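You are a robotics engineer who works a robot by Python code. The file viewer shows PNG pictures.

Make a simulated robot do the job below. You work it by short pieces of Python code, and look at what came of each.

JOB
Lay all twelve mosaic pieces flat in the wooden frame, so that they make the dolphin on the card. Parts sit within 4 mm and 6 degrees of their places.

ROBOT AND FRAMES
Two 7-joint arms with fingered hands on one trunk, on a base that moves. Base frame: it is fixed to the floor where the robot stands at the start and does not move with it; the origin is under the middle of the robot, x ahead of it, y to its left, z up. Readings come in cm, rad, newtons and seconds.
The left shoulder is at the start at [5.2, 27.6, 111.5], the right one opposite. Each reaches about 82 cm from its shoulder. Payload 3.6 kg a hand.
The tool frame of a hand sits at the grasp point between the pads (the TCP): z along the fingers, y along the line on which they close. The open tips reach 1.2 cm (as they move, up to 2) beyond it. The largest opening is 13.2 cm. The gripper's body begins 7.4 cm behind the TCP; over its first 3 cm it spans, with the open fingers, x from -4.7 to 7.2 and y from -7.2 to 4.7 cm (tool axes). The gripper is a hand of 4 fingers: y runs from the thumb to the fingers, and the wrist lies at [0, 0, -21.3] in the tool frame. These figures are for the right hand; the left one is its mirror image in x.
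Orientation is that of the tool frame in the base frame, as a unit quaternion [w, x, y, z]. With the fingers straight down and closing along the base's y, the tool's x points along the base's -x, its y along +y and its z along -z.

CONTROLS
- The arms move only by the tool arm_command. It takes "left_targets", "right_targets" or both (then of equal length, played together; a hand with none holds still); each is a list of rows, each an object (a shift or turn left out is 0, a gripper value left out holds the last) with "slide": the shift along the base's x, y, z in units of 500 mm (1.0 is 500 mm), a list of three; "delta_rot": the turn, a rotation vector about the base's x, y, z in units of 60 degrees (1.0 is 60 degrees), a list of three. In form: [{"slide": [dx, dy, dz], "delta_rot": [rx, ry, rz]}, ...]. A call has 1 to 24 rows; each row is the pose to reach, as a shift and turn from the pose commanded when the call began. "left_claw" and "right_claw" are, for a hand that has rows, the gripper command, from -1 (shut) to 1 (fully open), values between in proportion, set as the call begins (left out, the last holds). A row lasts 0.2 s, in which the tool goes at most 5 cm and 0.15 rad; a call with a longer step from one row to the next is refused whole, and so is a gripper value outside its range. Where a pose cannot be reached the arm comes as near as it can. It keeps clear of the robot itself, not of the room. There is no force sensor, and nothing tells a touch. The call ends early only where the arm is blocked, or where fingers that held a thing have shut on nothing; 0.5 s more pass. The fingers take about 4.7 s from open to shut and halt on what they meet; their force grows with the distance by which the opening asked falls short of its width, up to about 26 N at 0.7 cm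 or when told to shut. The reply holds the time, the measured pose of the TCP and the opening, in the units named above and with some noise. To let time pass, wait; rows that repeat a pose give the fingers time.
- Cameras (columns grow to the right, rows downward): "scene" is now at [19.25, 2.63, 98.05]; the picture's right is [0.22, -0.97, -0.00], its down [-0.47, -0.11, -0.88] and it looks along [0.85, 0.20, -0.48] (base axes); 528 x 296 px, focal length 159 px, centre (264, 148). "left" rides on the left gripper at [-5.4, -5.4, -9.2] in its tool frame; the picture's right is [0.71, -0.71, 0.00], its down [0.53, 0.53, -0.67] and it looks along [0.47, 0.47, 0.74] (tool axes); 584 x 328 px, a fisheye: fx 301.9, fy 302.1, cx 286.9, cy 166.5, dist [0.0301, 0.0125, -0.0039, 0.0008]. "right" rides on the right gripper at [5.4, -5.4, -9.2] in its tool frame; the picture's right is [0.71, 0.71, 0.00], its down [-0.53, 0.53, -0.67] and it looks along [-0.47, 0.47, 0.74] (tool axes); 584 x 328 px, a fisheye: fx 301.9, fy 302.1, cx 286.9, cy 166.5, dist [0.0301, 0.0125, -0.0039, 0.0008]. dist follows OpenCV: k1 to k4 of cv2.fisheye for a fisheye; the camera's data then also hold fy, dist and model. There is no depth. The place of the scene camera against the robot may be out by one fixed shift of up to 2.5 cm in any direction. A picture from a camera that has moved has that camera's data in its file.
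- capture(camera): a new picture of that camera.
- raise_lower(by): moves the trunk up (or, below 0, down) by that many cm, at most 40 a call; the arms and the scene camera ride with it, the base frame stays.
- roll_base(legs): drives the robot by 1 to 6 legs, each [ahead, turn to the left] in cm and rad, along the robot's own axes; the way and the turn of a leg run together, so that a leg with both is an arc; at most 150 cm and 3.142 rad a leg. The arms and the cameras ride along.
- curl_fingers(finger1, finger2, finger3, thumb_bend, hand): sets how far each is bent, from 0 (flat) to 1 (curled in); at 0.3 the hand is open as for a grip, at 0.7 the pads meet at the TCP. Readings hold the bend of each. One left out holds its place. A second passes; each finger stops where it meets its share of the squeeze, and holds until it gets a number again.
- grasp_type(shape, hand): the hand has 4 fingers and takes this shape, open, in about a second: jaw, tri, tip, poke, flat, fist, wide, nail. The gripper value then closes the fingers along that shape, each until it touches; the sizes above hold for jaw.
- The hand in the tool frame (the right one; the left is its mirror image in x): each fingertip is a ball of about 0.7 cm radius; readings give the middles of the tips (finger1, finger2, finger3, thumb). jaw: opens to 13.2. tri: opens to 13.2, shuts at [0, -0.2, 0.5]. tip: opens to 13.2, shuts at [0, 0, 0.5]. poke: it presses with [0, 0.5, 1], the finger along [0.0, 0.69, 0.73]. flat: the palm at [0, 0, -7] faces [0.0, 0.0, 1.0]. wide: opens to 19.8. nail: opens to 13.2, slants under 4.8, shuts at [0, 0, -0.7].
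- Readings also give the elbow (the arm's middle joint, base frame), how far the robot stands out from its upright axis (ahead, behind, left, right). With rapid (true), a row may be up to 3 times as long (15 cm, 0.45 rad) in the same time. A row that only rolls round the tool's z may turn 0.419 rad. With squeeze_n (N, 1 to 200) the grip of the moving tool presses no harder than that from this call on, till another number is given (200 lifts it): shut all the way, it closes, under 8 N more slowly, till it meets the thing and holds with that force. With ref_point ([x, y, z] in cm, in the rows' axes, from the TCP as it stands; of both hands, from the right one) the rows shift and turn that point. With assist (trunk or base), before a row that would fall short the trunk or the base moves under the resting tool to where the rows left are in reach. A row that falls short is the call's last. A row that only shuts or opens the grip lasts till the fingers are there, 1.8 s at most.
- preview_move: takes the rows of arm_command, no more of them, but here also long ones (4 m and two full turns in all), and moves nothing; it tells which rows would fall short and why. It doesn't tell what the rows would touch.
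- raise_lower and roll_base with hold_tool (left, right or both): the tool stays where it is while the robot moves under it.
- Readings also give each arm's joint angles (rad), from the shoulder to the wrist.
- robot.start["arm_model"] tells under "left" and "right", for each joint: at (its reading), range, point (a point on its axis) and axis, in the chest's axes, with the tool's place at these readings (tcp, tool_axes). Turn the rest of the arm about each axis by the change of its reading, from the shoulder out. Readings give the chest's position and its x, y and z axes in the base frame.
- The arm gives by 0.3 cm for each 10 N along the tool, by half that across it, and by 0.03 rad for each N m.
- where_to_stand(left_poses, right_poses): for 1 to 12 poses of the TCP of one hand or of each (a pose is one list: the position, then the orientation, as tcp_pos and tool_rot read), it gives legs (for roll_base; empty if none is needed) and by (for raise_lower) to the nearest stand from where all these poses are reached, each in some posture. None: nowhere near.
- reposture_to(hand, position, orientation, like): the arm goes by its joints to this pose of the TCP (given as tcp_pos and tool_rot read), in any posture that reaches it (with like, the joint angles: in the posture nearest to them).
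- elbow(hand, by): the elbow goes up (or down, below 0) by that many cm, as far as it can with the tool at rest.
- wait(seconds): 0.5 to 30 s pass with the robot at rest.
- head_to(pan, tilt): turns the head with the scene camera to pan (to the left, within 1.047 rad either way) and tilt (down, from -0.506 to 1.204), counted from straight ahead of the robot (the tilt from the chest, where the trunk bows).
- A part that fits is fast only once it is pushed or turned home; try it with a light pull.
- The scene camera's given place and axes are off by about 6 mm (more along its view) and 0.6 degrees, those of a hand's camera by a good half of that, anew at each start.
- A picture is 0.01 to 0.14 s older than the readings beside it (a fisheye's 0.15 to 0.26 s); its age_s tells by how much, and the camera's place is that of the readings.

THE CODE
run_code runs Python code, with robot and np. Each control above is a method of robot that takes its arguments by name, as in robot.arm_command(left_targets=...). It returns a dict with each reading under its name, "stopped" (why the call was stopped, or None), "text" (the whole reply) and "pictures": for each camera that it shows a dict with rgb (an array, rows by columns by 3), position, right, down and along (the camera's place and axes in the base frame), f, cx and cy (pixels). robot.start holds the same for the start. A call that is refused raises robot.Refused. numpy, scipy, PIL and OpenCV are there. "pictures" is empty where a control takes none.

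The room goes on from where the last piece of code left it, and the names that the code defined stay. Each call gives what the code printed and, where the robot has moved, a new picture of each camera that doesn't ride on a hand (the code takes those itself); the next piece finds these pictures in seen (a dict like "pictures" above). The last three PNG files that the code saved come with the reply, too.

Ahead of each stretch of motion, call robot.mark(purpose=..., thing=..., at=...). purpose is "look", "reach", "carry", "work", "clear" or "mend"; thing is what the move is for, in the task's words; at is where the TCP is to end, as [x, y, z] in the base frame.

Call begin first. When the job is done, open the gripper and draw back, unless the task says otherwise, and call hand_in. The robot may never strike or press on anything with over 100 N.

Request:
begin()

```text
The code runs in /workdir/runs/start0.
t: 0.0
left_tcp_pos: [33.63, 24.83, 107.6]
left_tool_rot: [0.0, 0.001, 1.0, 0.0]
left_width: 13.2
left_shape: jaw
left_bend: [0.3, 0.3, 0.3, 0.3]
left_fingertips: [[-7.33, -0.06, 0.49], [0.06, 7.32, 0.48], [7.36, -0.01, 0.47], [-0.07, -7.25, 0.48]]
left_joint angles: [1.604, 1.295, -0.88, 2.152, -1.077, 1.838, -0.248]
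left_elbow: [24.47, 50.58, 120.2]
right_tcp_pos: [28.67, -4.72, 109.84]
right_tool_rot: [0.001, 0.0, 1.0, -0.001]
right_width: 13.2
right_shape: jaw
right_bend: [0.3, 0.3, 0.3, 0.3]
right_fingertips: [[7.17, -0.01, 0.4], [-0.07, 7.27, 0.48], [-7.18, 0.01, 0.45], [0.03, -7.26, 0.52]]
right_joint angles: [1.95, 0.684, -1.018, 1.977, 2.096, -1.728, 0.244]
right_elbow: [32.93, -32.84, 125.39]
trunk travel left (down, up): [-37.3, 30.3]
robot x, y, heading: [-0.07, -0.36, 0.001]
stands out: [41.8, 25.0, 57.4, 38.9]
chest position: [1.07, -0.02, 109.47]
chest axes: [[0.9987, -0.0001, -0.0513], [0.0001, 1.0, 0.0], [0.0513, 0.0, 0.9987]]
head pan, tilt: [0.225, 0.501]
at 0 s; pictures: scene
```

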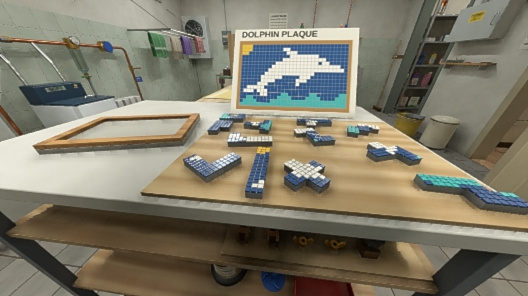

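```python
import cv2, json
from PIL import Image
print(robot.start.keys())
for k,v in robot.start.items():
    if k not in ('pictures','text'): print(k, v)
def save(p, name, s=2):
    im=Image.fromarray(p['rgb']); im=im.resize((im.width*s,im.height*s),Image.LANCZOS); im.save(name)
P={}
for c in ('scene','left','right'):
    r=robot.capture(camera=c)
    p=r['pictures'][c]; P[c]=p
    print(c,{k:v for k,v in p.items() if k!='rgb'})
    save(p,c+'.png',3 if c=='scene' else 2)
```

```text
dict_keys(['stopped', 'text', 't', 'left_tcp_pos', 'left_tool_rot', 'left_width', 'left_shape', 'left_bend', 'left_fingertips', 'left_joint angles', 'left_elbow', 'right_tcp_pos', 'right_tool_rot', 'right_width', 'right_shape', 'right_bend', 'right_fingertips', 'right_joint angles', 'right_elbow', 'trunk travel left (down, up)', 'robot x, y, heading', 'stands out', 'chest position', 'chest axes', 'head pan, tilt', 'pictures', 'arm_model'])
stopped None
t 0.0
left_tcp_pos [33.63, 24.83, 107.6]
left_tool_rot [0.0, 0.001, 1.0, 0.0]
left_width 13.2
left_shape jaw
left_bend [0.3, 0.3, 0.3, 0.3]
left_fingertips [[-7.33, -0.06, 0.49], [0.06, 7.32, 0.48], [7.36, -0.01, 0.47], [-0.07, -7.25, 0.48]]
left_joint angles [1.604, 1.295, -0.88, 2.152, -1.077, 1.838, -0.248]
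left_elbow [24.47, 50.58, 120.2]
right_tcp_pos [28.67, -4.72, 109.84]
right_tool_rot [0.001, 0.0, 1.0, -0.001]
right_width 13.2
right_shape jaw
right_bend [0.3, 0.3, 0.3, 0.3]
right_fingertips [[7.17, -0.01, 0.4], [-0.07, 7.27, 0.48], [-7.18, 0.01, 0.45], [0.03, -7.26, 0.52]]
right_joint angles [1.95, 0.684, -1.018, 1.977, 2.096, -1.728, 0.244]
right_elbow [32.93, -32.84, 125.39]
trunk travel left (down, up) [-37.3, 30.3]
robot x, y, heading [-0.07, -0.36, 0.001]
stands out [41.8, 25.0, 57.4, 38.9]
chest position [1.07, -0.02, 109.47]
chest axes [[0.9987, -0.0001, -0.0513], [0.0001, 1.0, 0.0], [0.0513, 0.0, 0.9987]]
head pan, tilt [0.225, 0.501]
arm_model {'left': {'at': [1.60343, 1.29416, -0.88, 2.15182, -1.07669, 1.83801, -0.24749], 'range': [[-1.15192, 2.96706], [-0.40143, 2.56563], [-2.56563, 2.56563], [0.03491, 2.51327], [-2.86234, 2.86234], [-2.00713, 2.00713], [-3.00197, 3.00197]], 'point': [[1.9, 21.45, 0.15], [3.91, 27.64, 2.13], [9.01, 35.09, 4.61], [22.72, 50.73, 11.88], [27.11, 43.1, 15.88], [31.47, 24.79, 21.29], [31.76, 24.79, 15.8]], 'axis': [[0.0002, -0.9553, -0.2956], [-0.0334, -0.2954, 0.9548], [-0.5446, -0.7956, -0.2652], [0.5597, -0.1093, -0.8215], [-0.2231, 0.9348, -0.2764], [0.9681, 0.2457, 0.0496], [-0.0513, 0.0005, 0.9987]], 'slides': [False, False, False, False, False, False, False], 'tcp': [32.57, 24.78, 0.03], 'tool_axes': [[-0.9987, -0.0007, -0.0513], [-0.0006, 1.0, -0.0005], [0.0513, -0.0005, -0.9987]]}, 'right': {'at': [1.94901, 0.68452, -1.0184, 1.97833, 2.09701, -1.72718, 0.2447], 'range': [[-1.15192, 2.96706], [-0.40143, 2.56563], [-2.56563, 2.56563], [0.03491, 2.51327], [-2.86234, 2.86234], [-2.00713, 2.00713], [-3.00197, 3.00197]], 'point': [[1.9, -21.46, 0.15], [3.77, -27.45, 2.78], [11.83, -29.86, 6.88], [30.93, -32.76, 17.47], [31.08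, -23.53, 20.36], [26.24, -4.77, 23.17], [26.53, -4.77, 17.68]], 'axis': [[-0.0002, -0.9553, 0.2955], [0.37, -0.2746, -0.8875], [0.8611, -0.2572, 0.4386], [-0.498, -0.2524, 0.8297], [-0.247, 0.9584, 0.1433], [0.9689, 0.2423, 0.0499], [0.0514, 0.0, -0.9987]], 'slides': [False, False, False, False, False, False, False], 'tcp': [27.34, -4.76, 1.91], 'tool_axes': [[-0.9987, 0.0, -0.0514], [0.0, 1.0, 0.0], [0.0514, 0.0, -0.9987]]}}
scene {'position': array([19.25,  2.63, 98.05]), 'right': array([ 2.233e-01, -9.747e-01, -2.000e-04]), 'down': array([-0.4692, -0.1074, -0.8766]), 'along': array([ 0.8544,  0.1958, -0.4813]), 'f': 158.7, 'cx': 264.0, 'cy': 148.0, 'age_s': 0.029}
left {'position': array([ 39.28,  19.34, 117.04]), 'right': array([-7.059e-01, -7.083e-01,  3.000e-04]), 'down': array([-0.5269,  0.5253,  0.6682]), 'along': array([-0.4735,  0.4714, -0.744 ]), 'f': 301.9, 'cx': 286.9, 'cy': 166.5, 'fy': 302.1, 'dist': array([ 0.0301,  0.0125, -0.0039,  0.0008]), 'model': 'fisheye', 'age_s': 0.192}
right {'position': array([ 23.34, -10.21, 119.04]), 'right': array([-7.076e-01,  7.066e-01,  7.000e-04]), 'down': array([0.5262, 0.5262, 0.6679]), 'along': array([ 0.4716,  0.4731, -0.7442]), 'f': 301.9, 'cx': 286.9, 'cy': 166.5, 'fy': 302.1, 'dist': array([ 0.0301,  0.0125, -0.0039,  0.0008]), 'model': 'fisheye', 'age_s': 0.217}
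at 0 s; pictures: scene.png, left.png, right.png
```

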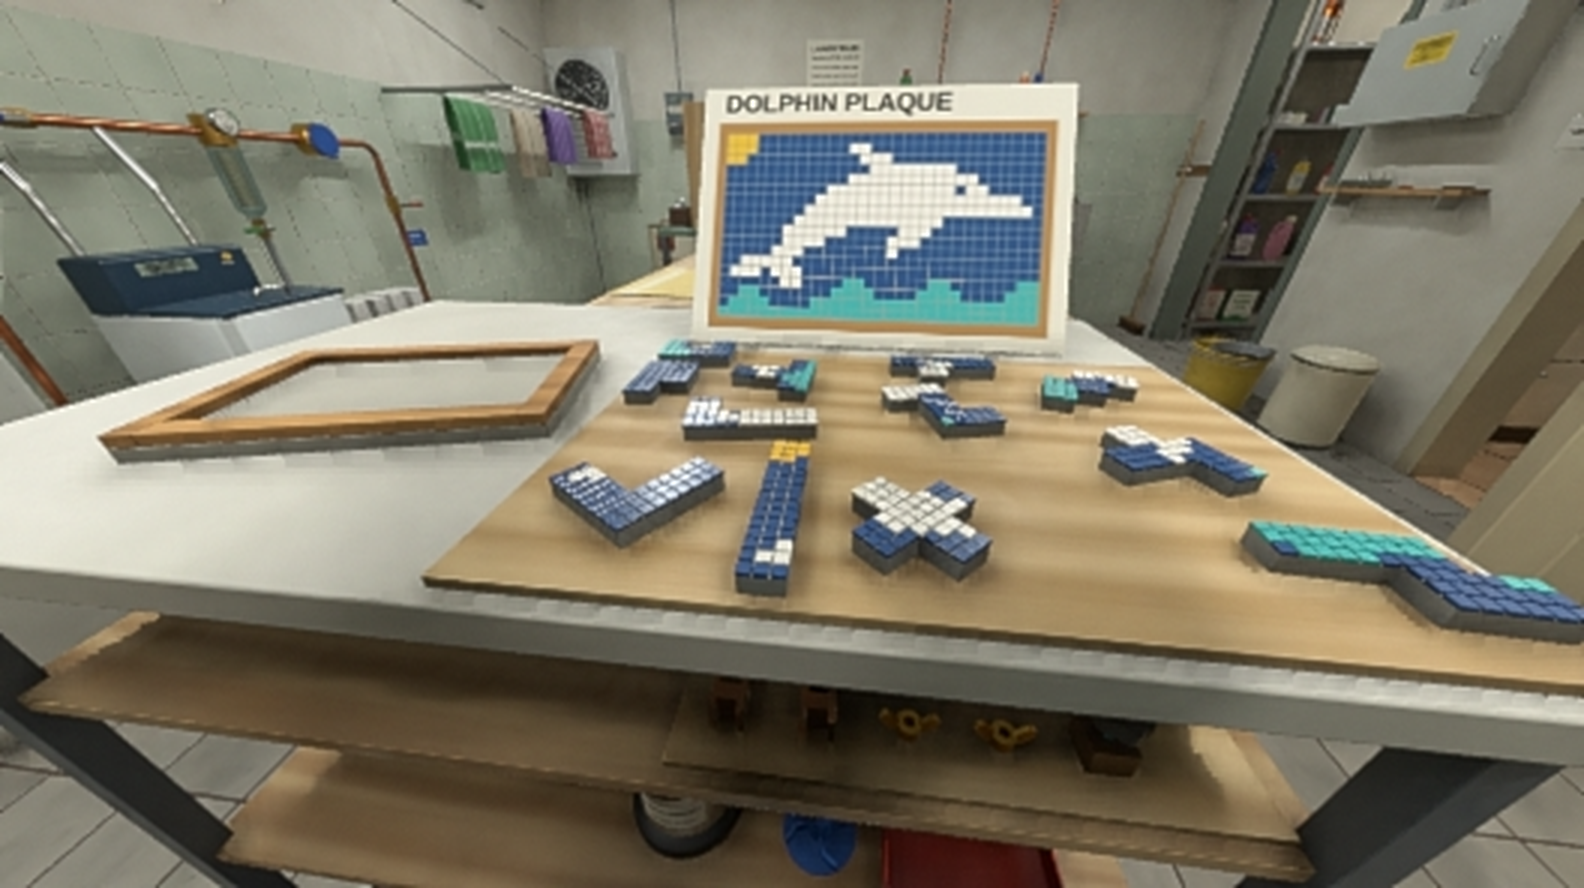

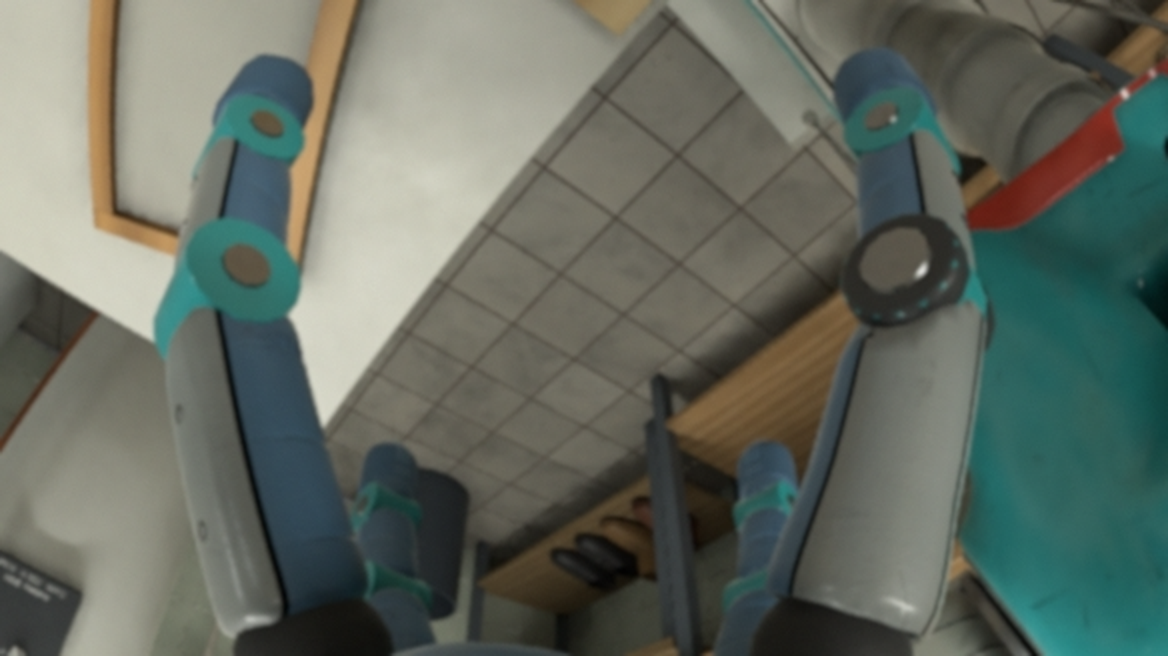

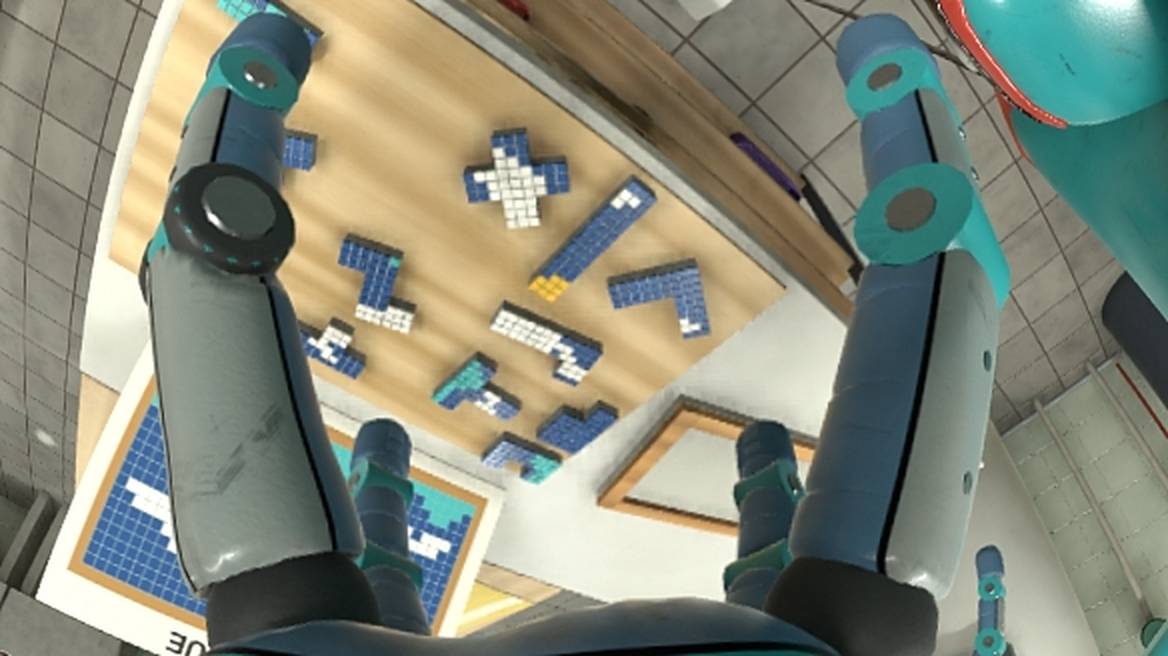

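```python
from scipy.spatial.transform import Rotation as Rot
def ray(p,u,v):
    u=np.asarray(u,float); v=np.asarray(v,float)
    x=(u-p['cx'])/p['f']; y=(v-p['cy'])/p.get('fy',p['f'])
    if p.get('model')=='fisheye':
        td=np.hypot(x,y); th=td.copy(); k=p['dist']
        for _ in range(20):
            th=td/(1+k[0]*th**2+k[1]*th**4+k[2]*th**6+k[3]*th**8)
        s=np.sin(th)/np.maximum(td,1e-9); d=np.stack([x*s,y*s,np.cos(th)],-1)
    else:
        d=np.stack([x,y,np.ones_like(x)],-1); d/=np.linalg.norm(d,axis=-1,keepdims=True)
    M=np.stack([p['right'],p['down'],p['along']])
    return d@M
def proj(p,X):
    X=np.asarray(X,float)
    M=np.stack([p['right'],p['down'],p['along']])
    c=(X-p['position'])@M.T
    if p.get('model')=='fisheye':
        r=np.hypot(c[...,0],c[...,1]); th=np.arctan2(r,c[...,2]); k=p['dist']
        td=th*(1+k[0]*th**2+k[1]*th**4+k[2]*th**6+k[3]*th**8); s=td/np.maximum(r,1e-9)
        return np.stack([p['cx']+p['f']*c[...,0]*s,p['cy']+p['fy']*c[...,1]*s],-1)
    z=np.where(c[...,2]>1e-3,c[...,2],1e-3)
    return np.stack([p['cx']+p['f']*c[...,0]/z,p['cy']+p['f']*c[...,1]/z],-1)
def onz(p,u,v,z):
    d=ray(p,u,v); t=(z-p['position'][2])/d[...,2]
    return p['position']+d*t[...,None]
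def tri(obs):
    A=np.zeros((3,3));b=np.zeros(3)
    for p,u,v in obs:
        d=ray(p,u,v); M=np.eye(3)-np.outer(d,d); A+=M; b+=M@p['position']
    X=np.linalg.solve(A,b)
    return X,[np.round(proj(p,X)-[u,v],1) for p,u,v in obs]
def cap(c,n=1):
    ps=[robot.capture(camera=c)['pictures'][c] for _ in range(n)]
    p=dict(ps[-1]); p['rgb']=np.clip(np.mean([q['rgb'].astype(float) for q in ps],0)+.5,0,255).astype(np.uint8)
    for k in ('position','right','down','along'): p[k]=np.mean([q[k] for q in ps],0)
    return p
def ortho(p,z,x0,x1,y0,y1,s=20):
    # up = +x, right = -y
    xs=x1-(np.arange(int((x1-x0)*s))+.5)/s; ys=y1-(np.arange(int((y1-y0)*s))+.5)/s
    X=np.stack(list(np.meshgrid(xs,ys,indexing='ij'))+[np.full((len(xs),len(ys)),z)],-1)
    uv=proj(p,X).astype(np.float32)
    return cv2.remap(p['rgb'],uv[...,0],uv[...,1],cv2.INTER_CUBIC)
def crop(p,u0,v0,u1,v1,s,name):
    im=Image.fromarray(p['rgb'][v0:v1,u0:u1]); im.resize((im.width*s,im.height*s),Image.BICUBIC).save(name)
S=P['scene'];R=P['right']
print('board corner',tri([(S,425/3,578/3),(R,786/2,288/2)]))
print('frame far right',tri([(S,598/3,341/3),(R,598/2,503/2)]))
print('frame near right',tri([(S,547/3,413/3),(R,682/2,403/2)]))
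print('I yellow',tri([(S,790/3,450/3),(R,549/2,288/2)]))
print('X centre',tri([(S,918/3,513/3),(R,516/2,182/2)]))
S0=cap('scene',6)
crop(S0,225,20,365,120,9,'card.png')
```

```text
board corner (array([31.15259946, 21.99583161, 82.34733532]), [array([2.8, 0.3]), array([1.7, 0.9])])
frame far right (array([61.60994163, 32.38331754, 83.60184687]), [array([1.3, 0.6]), array([1.5, 1.1])])
frame near right (array([44.65382424, 25.35673246, 83.92626111]), [array([2.3, 0.8]), array([2.1, 1.4])])
I yellow (array([44.12158936,  8.22933029, 83.45343321]), [array([1.2, 0.8]), array([1. , 1.5])])
X centre (array([39.31623945,  0.54632055, 83.42226291]), [array([1.5, 1.2]), array([0.7, 2. ])])
at 0 s; pictures: card.png
```

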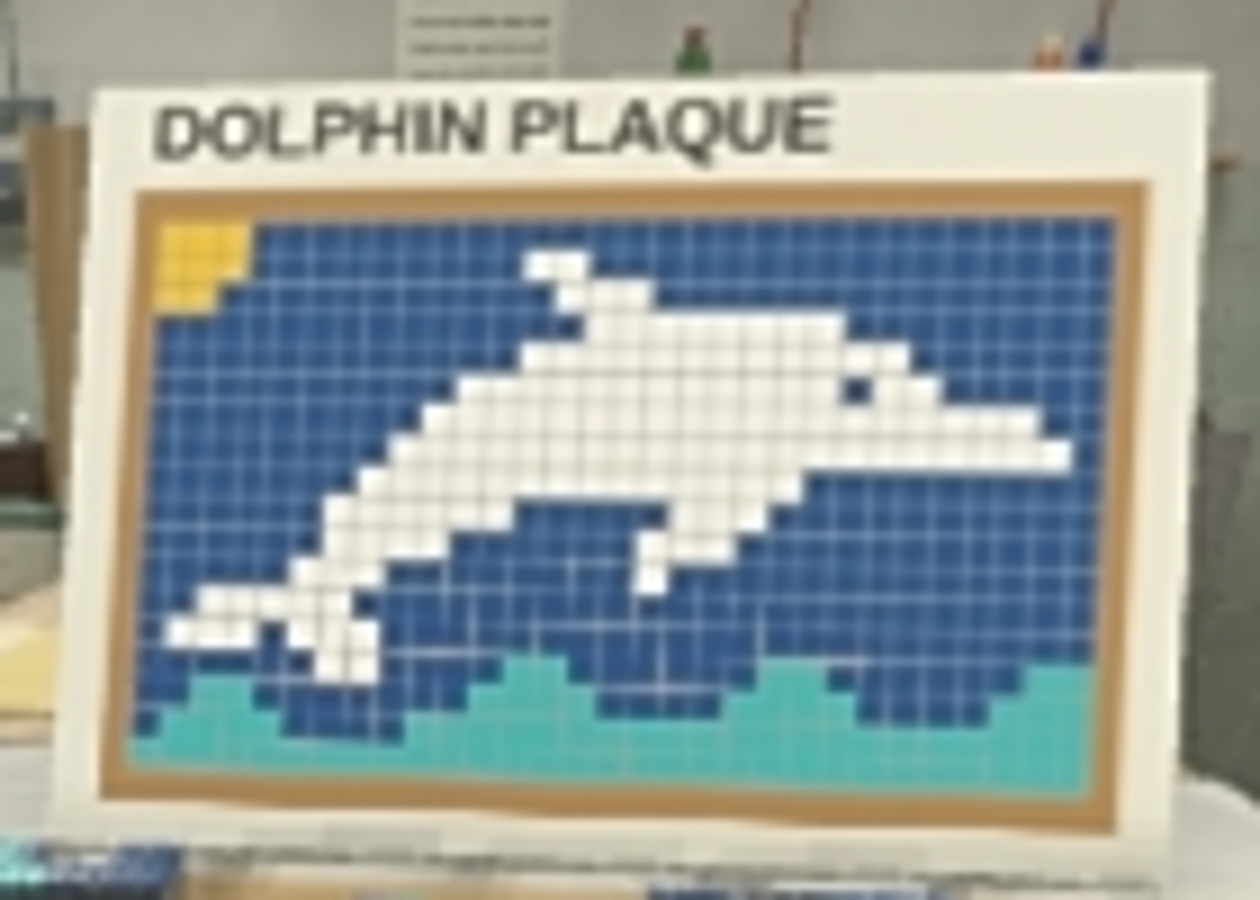

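```python
src=np.float32([[158,222],[1117,216],[1089,800],[128,765]])/9+np.float32([225,20])-0.5
H=cv2.getPerspectiveTransform(np.float32([[0,0],[30,0],[30,18],[0,18]]),src)
g=np.stack(np.meshgrid(np.arange(30)+.5,np.arange(18)+.5),-1).astype(np.float32)
uv=cv2.perspectiveTransform(g.reshape(-1,1,2),H).reshape(18,30,2)
col=cv2.remap(S0['rgb'],uv[...,0],uv[...,1],cv2.INTER_LINEAR).astype(float)
pal={'.':(50,85,135),'W':(235,232,220),'Y':(235,195,70),'t':(80,185,170)}
CARD=np.array([[min(pal,key=lambda k:np.linalg.norm(c-pal[k])) for c in row] for row in col])
for r_ in CARD: print(''.join(r_))
R0=cap('right',6); L0=cap('left',6)
Image.fromarray(ortho(R0,83.4,25,80,-35,60,14)).save('oR.png')
Image.fromarray(ortho(S0,83.4,25,80,-35,60,14)).save('oS.png')
Image.fromarray(ortho(L0,83.4,25,80,-35,60,14)).save('oL.png')
```

```text
YYY...........................
YYY.........WW................
YY...........WWW..............
..............WWWWWWWW........
............WWWWWWWWWWWW......
..........WWWWWWWWWWWW.WW.....
.........WWWWWWWWWWWWWWWWWWW..
........WWWWWWWWWWWWWWWWWWWWW.
.......WWWWWWWWWWWWWW.........
......WWWWWW.....WWW..........
......WWWW......WWW...........
.....WWW........W.............
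..WWWWW.......................
.WWW.WWW......................
......WW....tt......tt......tt
..tt.......tttt....tttt....ttt
.tttt....ttttttttttttttttttttt
tttttttttttttttttttttttttttttt
at 0 s; pictures: oR.png, oS.png, oL.png
```

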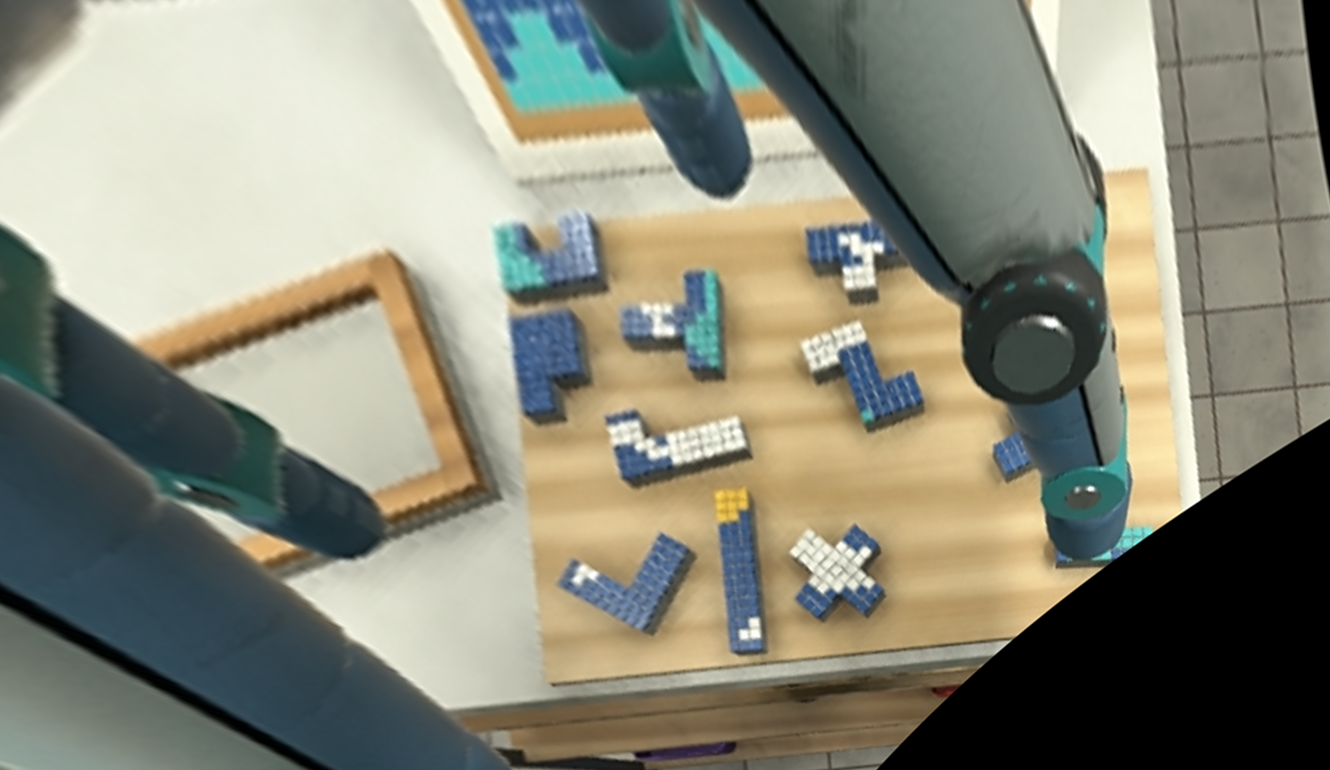

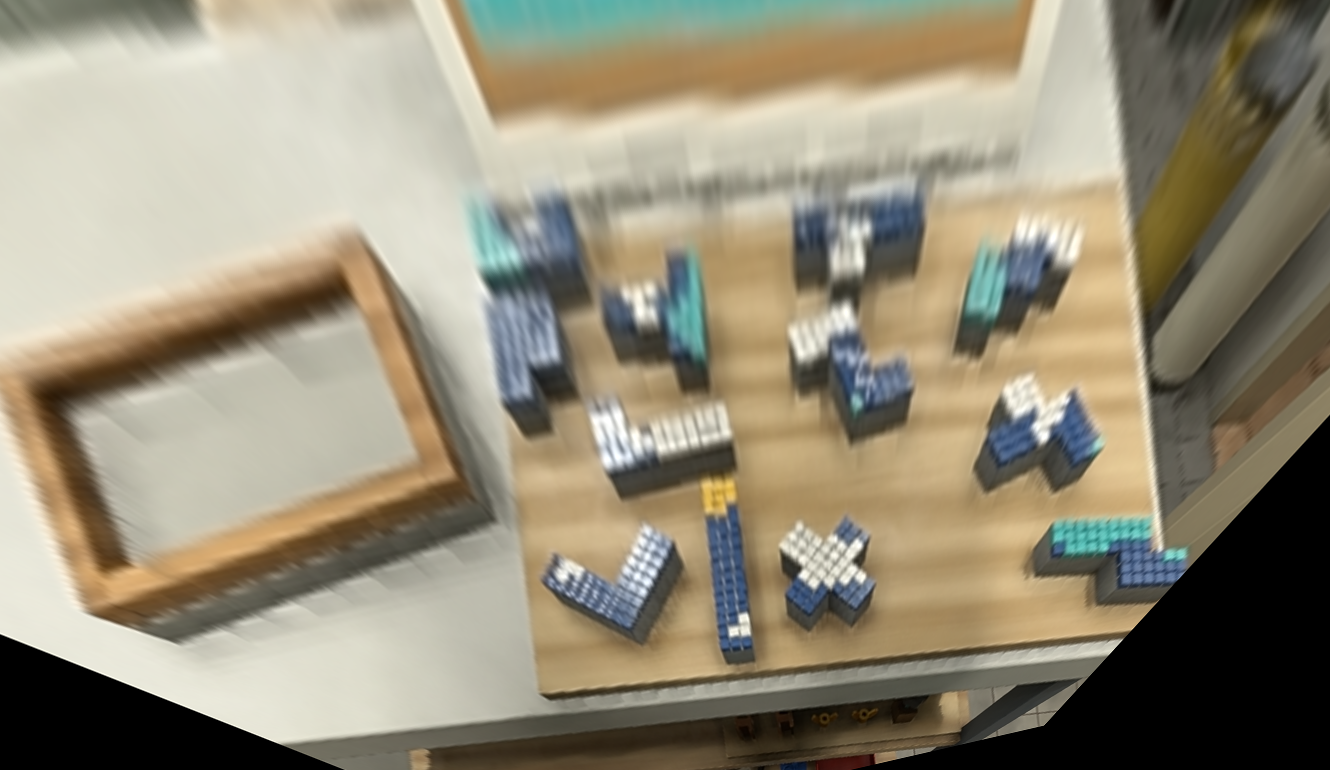

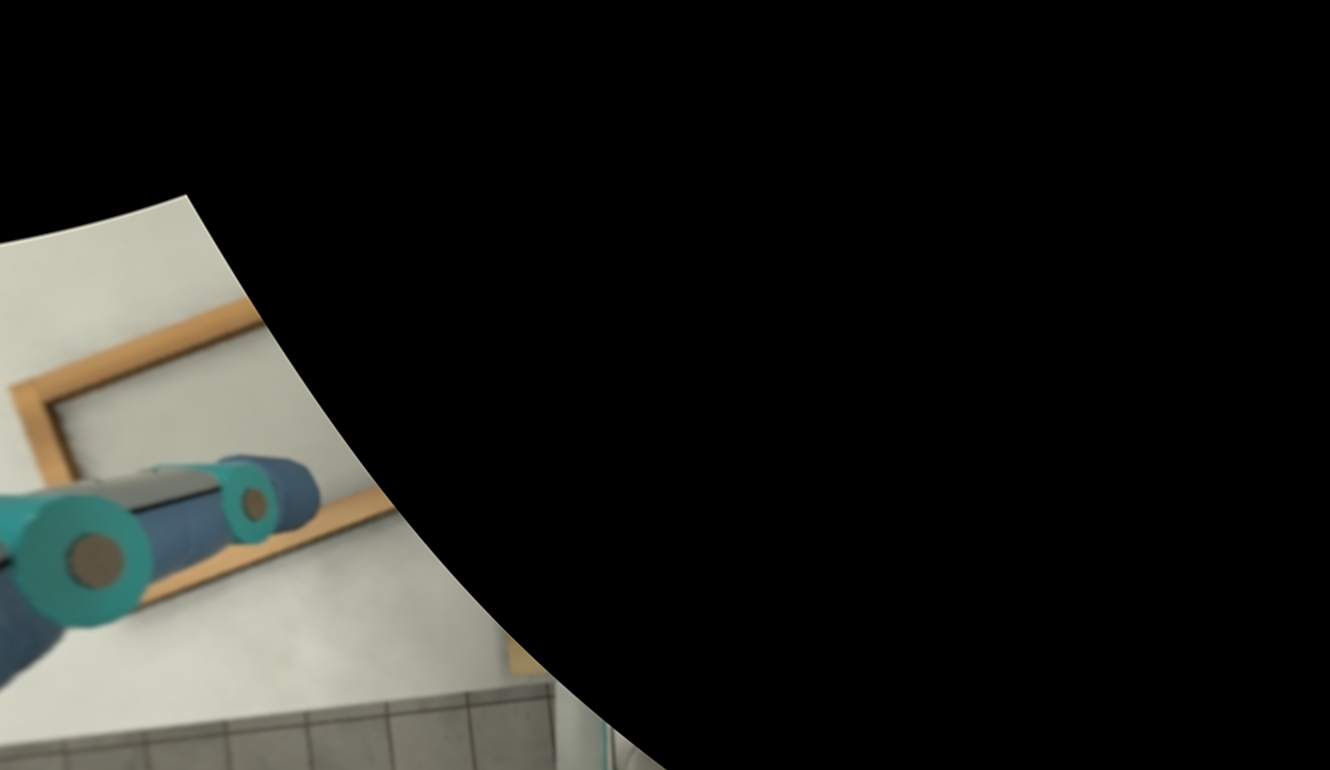

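```python
SOL=["IPPYYYYVVV","IPPXYLLLLV","IPXXXFZZLV","ITWXFFFZUU","ITWWNNFZZU","TTTWWNNNUU"]
CELLS={k:[(r,c) for r in range(6) for c in range(10) if SOL[r][c]==k] for k in "IPYVXLFZTWUN"}
print({k:len(v) for k,v in CELLS.items()})
AM=robot.start['arm_model']
def fk(hand,q):
    m=AM[hand]; Rm=np.eye(3); t=np.zeros(3); pts=[]
    for i in range(7):
        a=np.array(m['axis'][i]); a/=np.linalg.norm(a); p=np.array(m['point'][i])
        pts.append(Rm@p+t)
        Ri=Rot.from_rotvec(a*(q[i]-m['at'][i])).as_matrix()
        t=t+Rm@(p-Ri@p); Rm=Rm@Ri
    return Rm@np.array(m['tcp'])+t, Rm@np.array(m['tool_axes']).T, np.array(pts)
print(fk('left',AM['left']['at']))
pts=np.array(AM['left']['point']); print(np.linalg.norm(np.diff(pts,axis=0),axis=1), np.linalg.norm(pts[3]-pts[1]),np.linalg.norm(pts[5]-pts[3]))
poses=[[62,21,84],[62,-1,84],[60,-14,84],[49,-15,84],[39,-21,84],[39,0,84],[38,15,84],[50,53,85],[41,50,85],[57,35,85],[48,31,85]]
print(robot.where_to_stand(left_poses=[p+[0,0,1,0] for p in poses]))
print(robot.where_to_stand(right_poses=[p+[0,0,1,0] for p in poses]))
Image.fromarray(ortho(L0,20,-40,60,-30,90,8)).save('oL.png')
crop(R0,90,0,300,150,6,'a.png')
crop(S0,20,100,220,170,7,'b.png')
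```

```text
{'I': 5, 'P': 5, 'Y': 5, 'V': 5, 'X': 5, 'L': 5, 'F': 5, 'Z': 5, 'T': 5, 'W': 5, 'U': 5, 'N': 5}
(array([3.257e+01, 2.478e+01, 3.000e-02]), array([[-9.987e-01, -6.000e-04,  5.130e-02],
       [-7.000e-04,  1.000e+00, -5.000e-04],
       [-5.130e-02, -5.000e-04, -9.987e-01]]), array([[ 1.9 , 21.45,  0.15],
       [ 3.91, 27.64,  2.13],
       [ 9.01, 35.09,  4.61],
       [22.72, 50.73, 11.88],
       [27.11, 43.1 , 15.88],
       [31.47, 24.79, 21.29],
       [31.76, 24.79, 15.8 ]]))
[ 6.80269064  9.36284679 22.03239887  9.66897099 19.584019    5.49765405] 31.33730524470794 28.948129473249214
{'stopped': None, 'text': 'legs: [[0.0, -0.524]]\nby: 0.0', 'legs': [[0.0, -0.524]], 'by': 0.0, 'pictures': {}}
{'stopped': None, 'text': 'legs: [[0.0, -1.107], [-16.77, 0.0], [0.0, 2.154]]\nby: -20.0', 'legs': [[0.0, -1.107], [-16.77, 0.0], [0.0, 2.154]], 'by': -20.0, 'pictures': {}}
at 0 s; pictures: scene, oL.png, a.png, b.png
```

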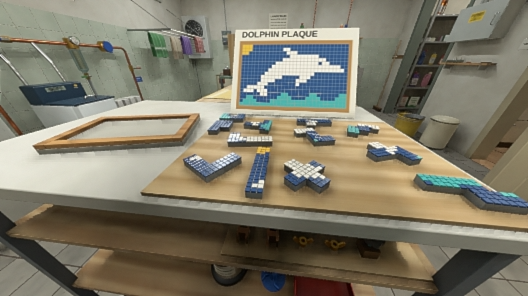

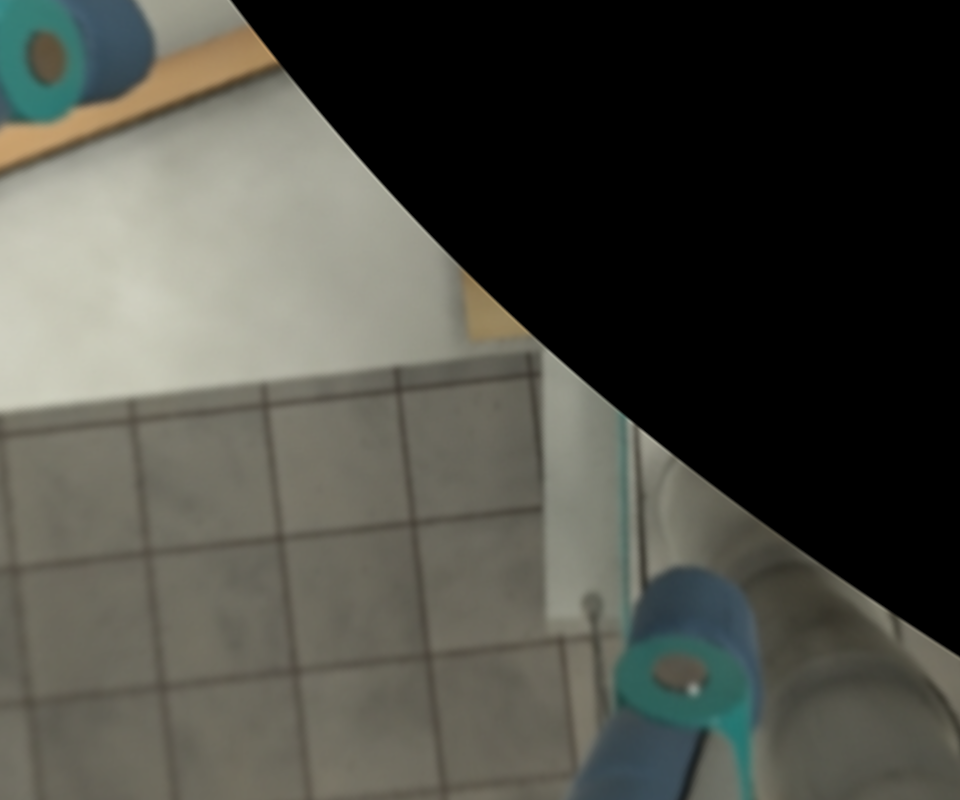

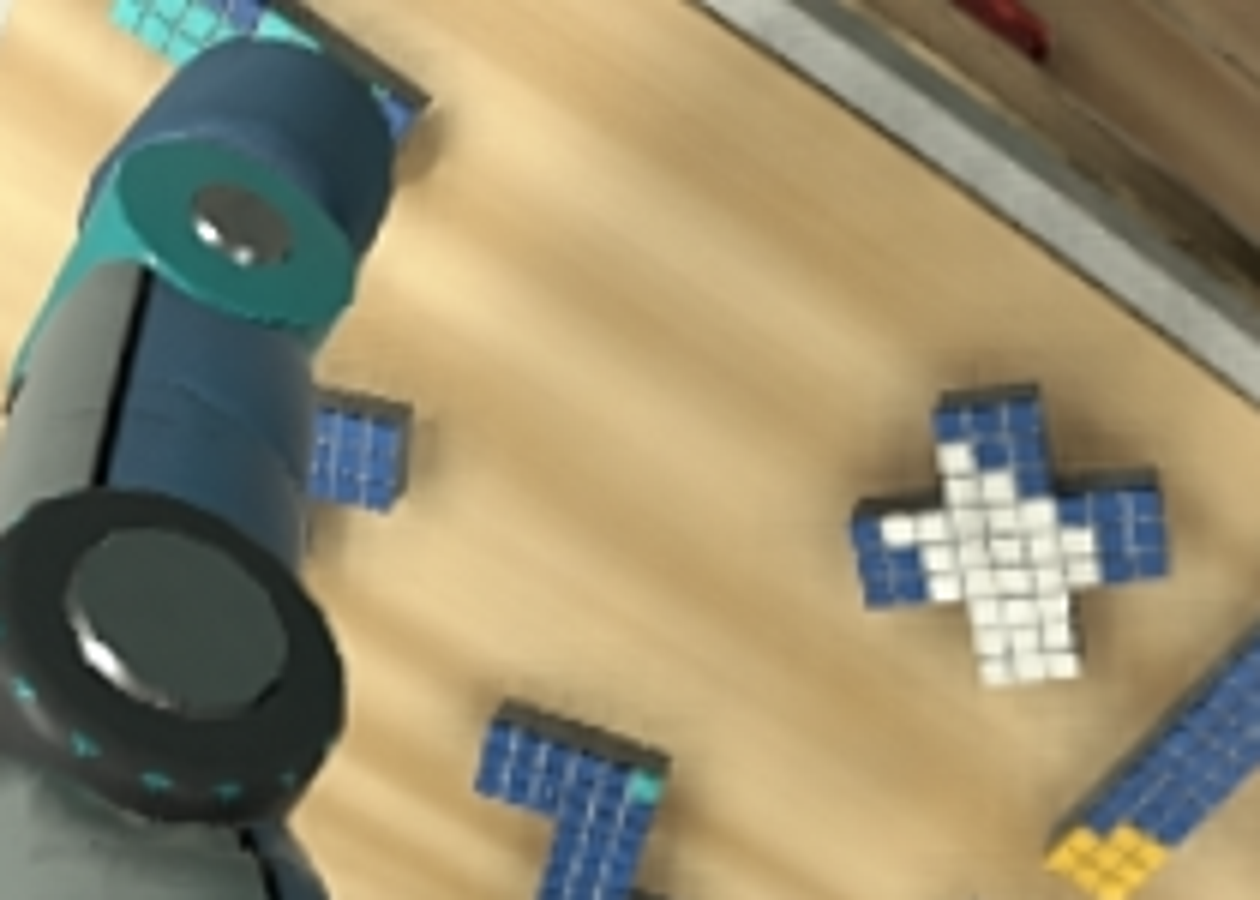

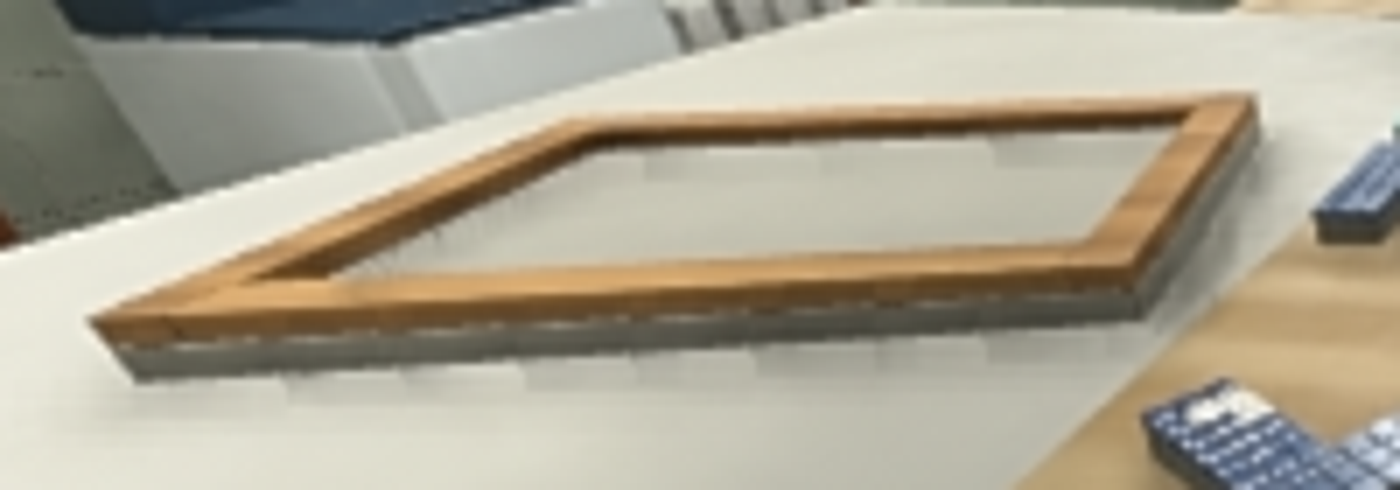

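```python
robot.mark(purpose='reach',thing='mosaic piece with the sun (straight piece)',at=[41.5,4.8,107.6])
r=robot.roll_base(legs=[[0,-0.524]])
print(r['text'])
robot.mark(purpose='look',thing='wooden frame and mosaic pieces',at=[41.5,4.8,107.6])
r=robot.head_to(pan=1.0,tilt=0.4)
print(r['text'])
L1=cap('left',6); S1=cap('scene',4); R1=cap('right',6)
save(L1,'left.png');save(R1,'right.png');save(S1,'scene.png')
```

```text
t: 2.4
left_tcp_pos: [42.78, 6.26, 107.77]
left_tool_rot: [-0.001, 0.264, 0.964, 0.0]
left_width: 13.2
left_shape: jaw
left_bend: [0.3, 0.3, 0.3, 0.3]
left_fingertips: [[-7.33, -0.06, 0.49], [0.06, 7.32, 0.48], [7.36, -0.01, 0.47], [-0.07, -7.25, 0.48]]
left_joint angles: [1.604, 1.293, -0.88, 2.152, -1.077, 1.838, -0.246]
left_elbow: [47.87, 33.12, 120.09]
right_tcp_pos: [23.24, -16.76, 109.88]
right_tool_rot: [-0.001, 0.264, 0.965, 0.001]
right_width: 13.2
right_shape: jaw
right_bend: [0.3, 0.3, 0.3, 0.3]
right_fingertips: [[7.17, -0.01, 0.4], [-0.07, 7.27, 0.48], [-7.18, 0.01, 0.45], [0.03, -7.26, 0.52]]
right_joint angles: [1.948, 0.686, -1.018, 1.979, 2.098, -1.728, 0.244]
right_elbow: [12.62, -42.75, 125.43]
trunk travel left (down, up): [-37.3, 30.3]
robot x, y, heading: [1.13, 2.04, -0.532]
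stands out: [41.8, 25.8, 57.3, 39.0]
chest position: [2.12, 1.54, 109.47]
chest axes: [[0.8591, -0.5093, -0.0516], [0.5099, 0.8602, -0.0002], [0.0445, -0.0262, 0.9987]]
head pan, tilt: [0.225, 0.501]
t: 3.9
left_tcp_pos: [42.76, 6.31, 107.78]
left_tool_rot: [0.0, 0.263, 0.965, 0.001]
left_width: 13.2
left_shape: jaw
left_bend: [0.3, 0.3, 0.3, 0.3]
left_fingertips: [[-7.33, -0.06, 0.49], [0.06, 7.32, 0.48], [7.36, -0.01, 0.47], [-0.07, -7.25, 0.48]]
left_joint angles: [1.604, 1.292, -0.88, 2.152, -1.077, 1.838, -0.246]
left_elbow: [48.03, 33.35, 120.26]
right_tcp_pos: [23.25, -16.74, 109.88]
right_tool_rot: [-0.001, 0.264, 0.965, 0.001]
right_width: 13.2
right_shape: jaw
right_bend: [0.3, 0.3, 0.3, 0.3]
right_fingertips: [[7.17, -0.01, 0.4], [-0.07, 7.27, 0.48], [-7.18, 0.01, 0.45], [0.03, -7.26, 0.52]]
right_joint angles: [1.948, 0.686, -1.018, 1.979, 2.098, -1.728, 0.244]
right_elbow: [12.88, -43.12, 125.52]
trunk travel left (down, up): [-37.3, 30.3]
robot x, y, heading: [1.13, 2.03, -0.53]
stands out: [41.8, 25.8, 57.3, 39.0]
chest position: [2.1, 1.53, 109.47]
chest axes: [[0.8599, -0.5079, -0.0513], [0.5086, 0.861, 0.0], [0.0442, -0.0261, 0.9987]]
head pan, tilt: [1.0, 0.398]
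at 4 s; pictures: scene, left.png, right.png, scene.png
```

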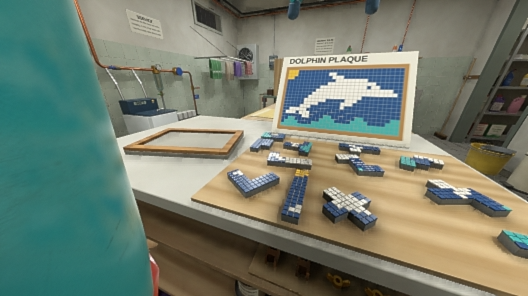

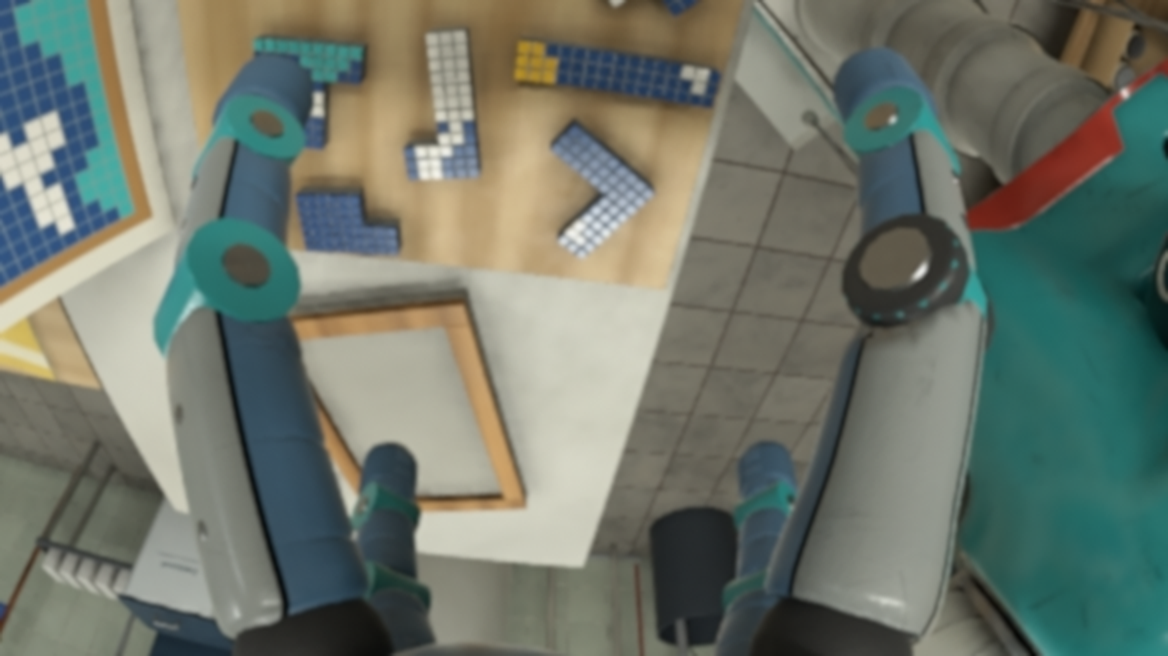

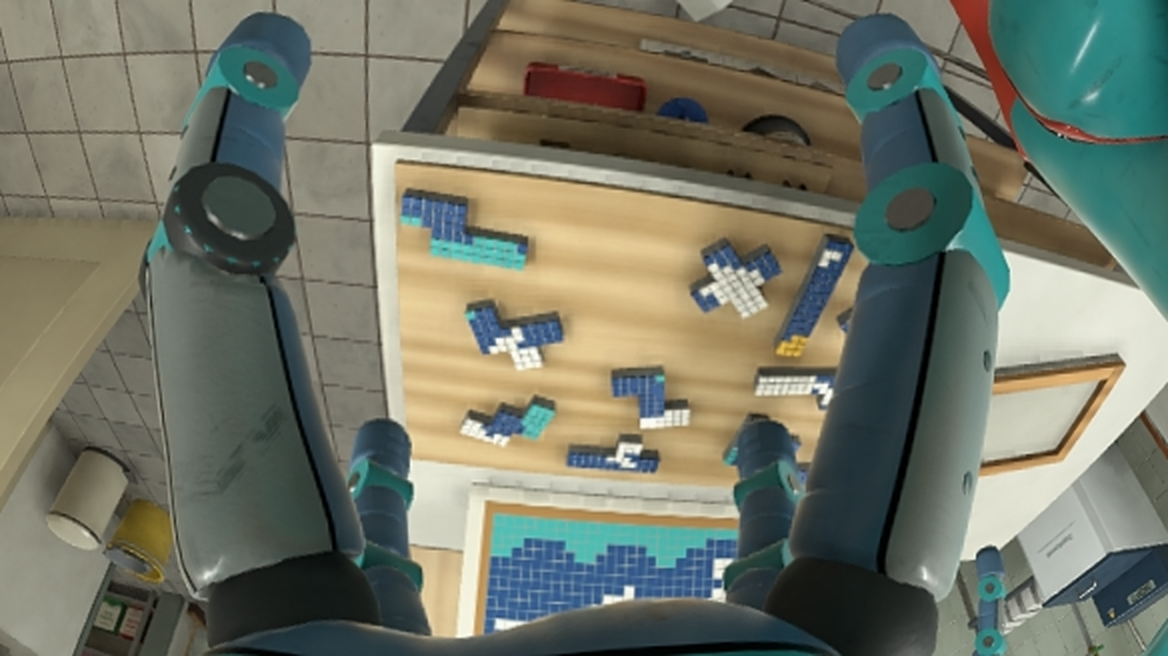

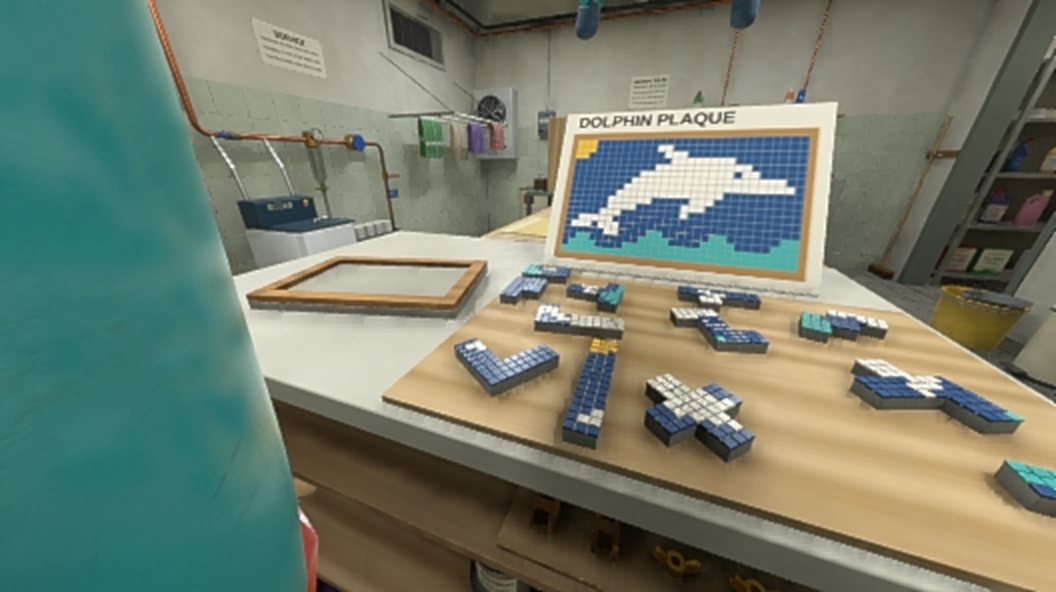

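```python
rs=[robot.capture(camera='left') for _ in range(12)]
print(rs[0].keys()); print(rs[0]['text'])
print(np.std([q['pictures']['left']['position'] for q in rs],0),np.std([q['pictures']['left']['along'] for q in rs],0))
PITCH=2.4
COL={'.':(50,80,135),'W':(230,228,215),'Y':(225,180,50),'t':(70,175,160)}
COM={k:np.mean(v,0) for k,v in CELLS.items()}
# local piece coords: a = up in card (-r), b = left in card (-c); pose (x,y,yaw) with yaw=0: card up = +x
def rc2loc(k,r,c): return np.stack([-(np.asarray(r)-COM[k][0])*PITCH,-(np.asarray(c)-COM[k][1])*PITCH],-1)
def tiles(k):
    pts=[];cs=[]
    for r,c in CELLS[k]:
        for i in range(3):
            for j in range(3):
                pts.append(rc2loc(k,r+(i-1)/3,c+(j-1)/3)); cs.append(CARD[3*r+i,3*c+j])
    return np.array(pts),cs
def R2(a): return np.array([[np.cos(a),-np.sin(a)],[np.sin(a),np.cos(a)]])
def samp(img,uv):
    uv=np.asarray(uv,np.float32); sh=uv.shape[:-1]; f=uv.reshape(-1,2); n=len(f); W=2000
    f=np.concatenate([f,np.zeros(((-n)%W,2),np.float32)]).reshape(-1,W,2)
    o=cv2.remap(img,f[...,0],f[...,1],cv2.INTER_LINEAR,borderMode=cv2.BORDER_REPLICATE)
    return o.reshape(f.shape[0]*W,-1)[:n].reshape(*sh,-1)
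def coarse(k,p,x,y,z,rng=2.0,angs=np.arange(0,360,4),st=0.2):
    pts,cs=tiles(k); E=np.array([COL[c] for c in cs],float)
    sub=np.array([[.27,.27],[-.27,.27],[.27,-.27],[-.27,-.27]])
    pts=(pts[:,None]+sub).reshape(-1,2);E=np.repeat(E,4,0)
    img=p['rgb'].astype(np.float32); g=np.arange(-rng,rng+1e-6,st); G=np.stack(np.meshgrid(g,g),-1).reshape(-1,2)+[x,y]
    best=(1e9,)
    for a in angs:
        w=G[:,None]+pts@R2(np.radians(a)).T
        c=samp(img,proj(p,np.concatenate([w,np.full(w.shape[:-1]+(1,),z)],-1)))
        e=np.minimum(np.linalg.norm(c-E,axis=-1),110).mean(1); i=e.argmin()
        if e[i]<best[0]: best=(e[i],*G[i],a)
    return best
G0=dict(U=(62,21),P=(54,21),T=(57,11),L=(48,12),V=(38,15),I=(39,7),X=(39,0),Z=(53,-1),Y=(62,-1),W=(60,-14),F=(49,-15),N=(39,-21))
POSE={}
for k,(x,y) in G0.items():
    p=R1 if k in 'YWFN' else R0
    b=coarse(k,p,x,y,83.2); b=coarse(k,p,b[1],b[2],83.2,0.3,b[3]+np.arange(-4,4.1,1),0.05)
    POSE[k]=np.array([b[1],b[2],np.radians(b[3])]); print(k,np.round(b,2))
def draw_tiles(o,k,pose,x1,y1,s):
    pts,cs=tiles(k); w=pts@R2(pose[2]).T+pose[:2]
    for (x,y),c in zip(w,cs): cv2.circle(o,(int((y1-y)*s),int((x1-x)*s)),3,{'.':(0,0,255),'W':(255,0,255),'Y':(255,0,0),'t':(0,255,0)}[c],-1)
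for nm,p in (('oR.png',R0),('oR1.png',R1),('oL.png',L1)):
    o=ortho(p,83.2,30,68,-29,28,24)
    for k in POSE: draw_tiles(o,k,POSE[k],68,28,24)
    Image.fromarray(o).save(nm)
```

```text
dict_keys(['stopped', 'text', 'taken', 'pictures'])
taken
[7.10542736e-15 2.22044605e-16 0.00000000e+00] [5.55111512e-17 1.11022302e-16 0.00000000e+00]
U [ 69.83  61.5   20.5  278.  ]
P [36.51 54.25 21.    8.  ]
T [55.17 57.4  11.55 93.  ]
L [ 44.93  48.5   12.1  196.  ]
V [ 62.92  38.05  15.5  240.  ]
I [46.38 39.55  7.15  3.  ]
X [ 40.84  39.4   -0.25 140.  ]
Z [38.45 53.4  -2.   20.  ]
Y [50.49 62.25 -2.45  6.  ]
W [ 42.03  59.75 -13.6  254.  ]
F [ 42.78  48.6  -14.7   27.  ]
N [ 44.64  40.05 -20.8  182.  ]
at 4 s; pictures: oR.png, oR1.png, oL.png
```

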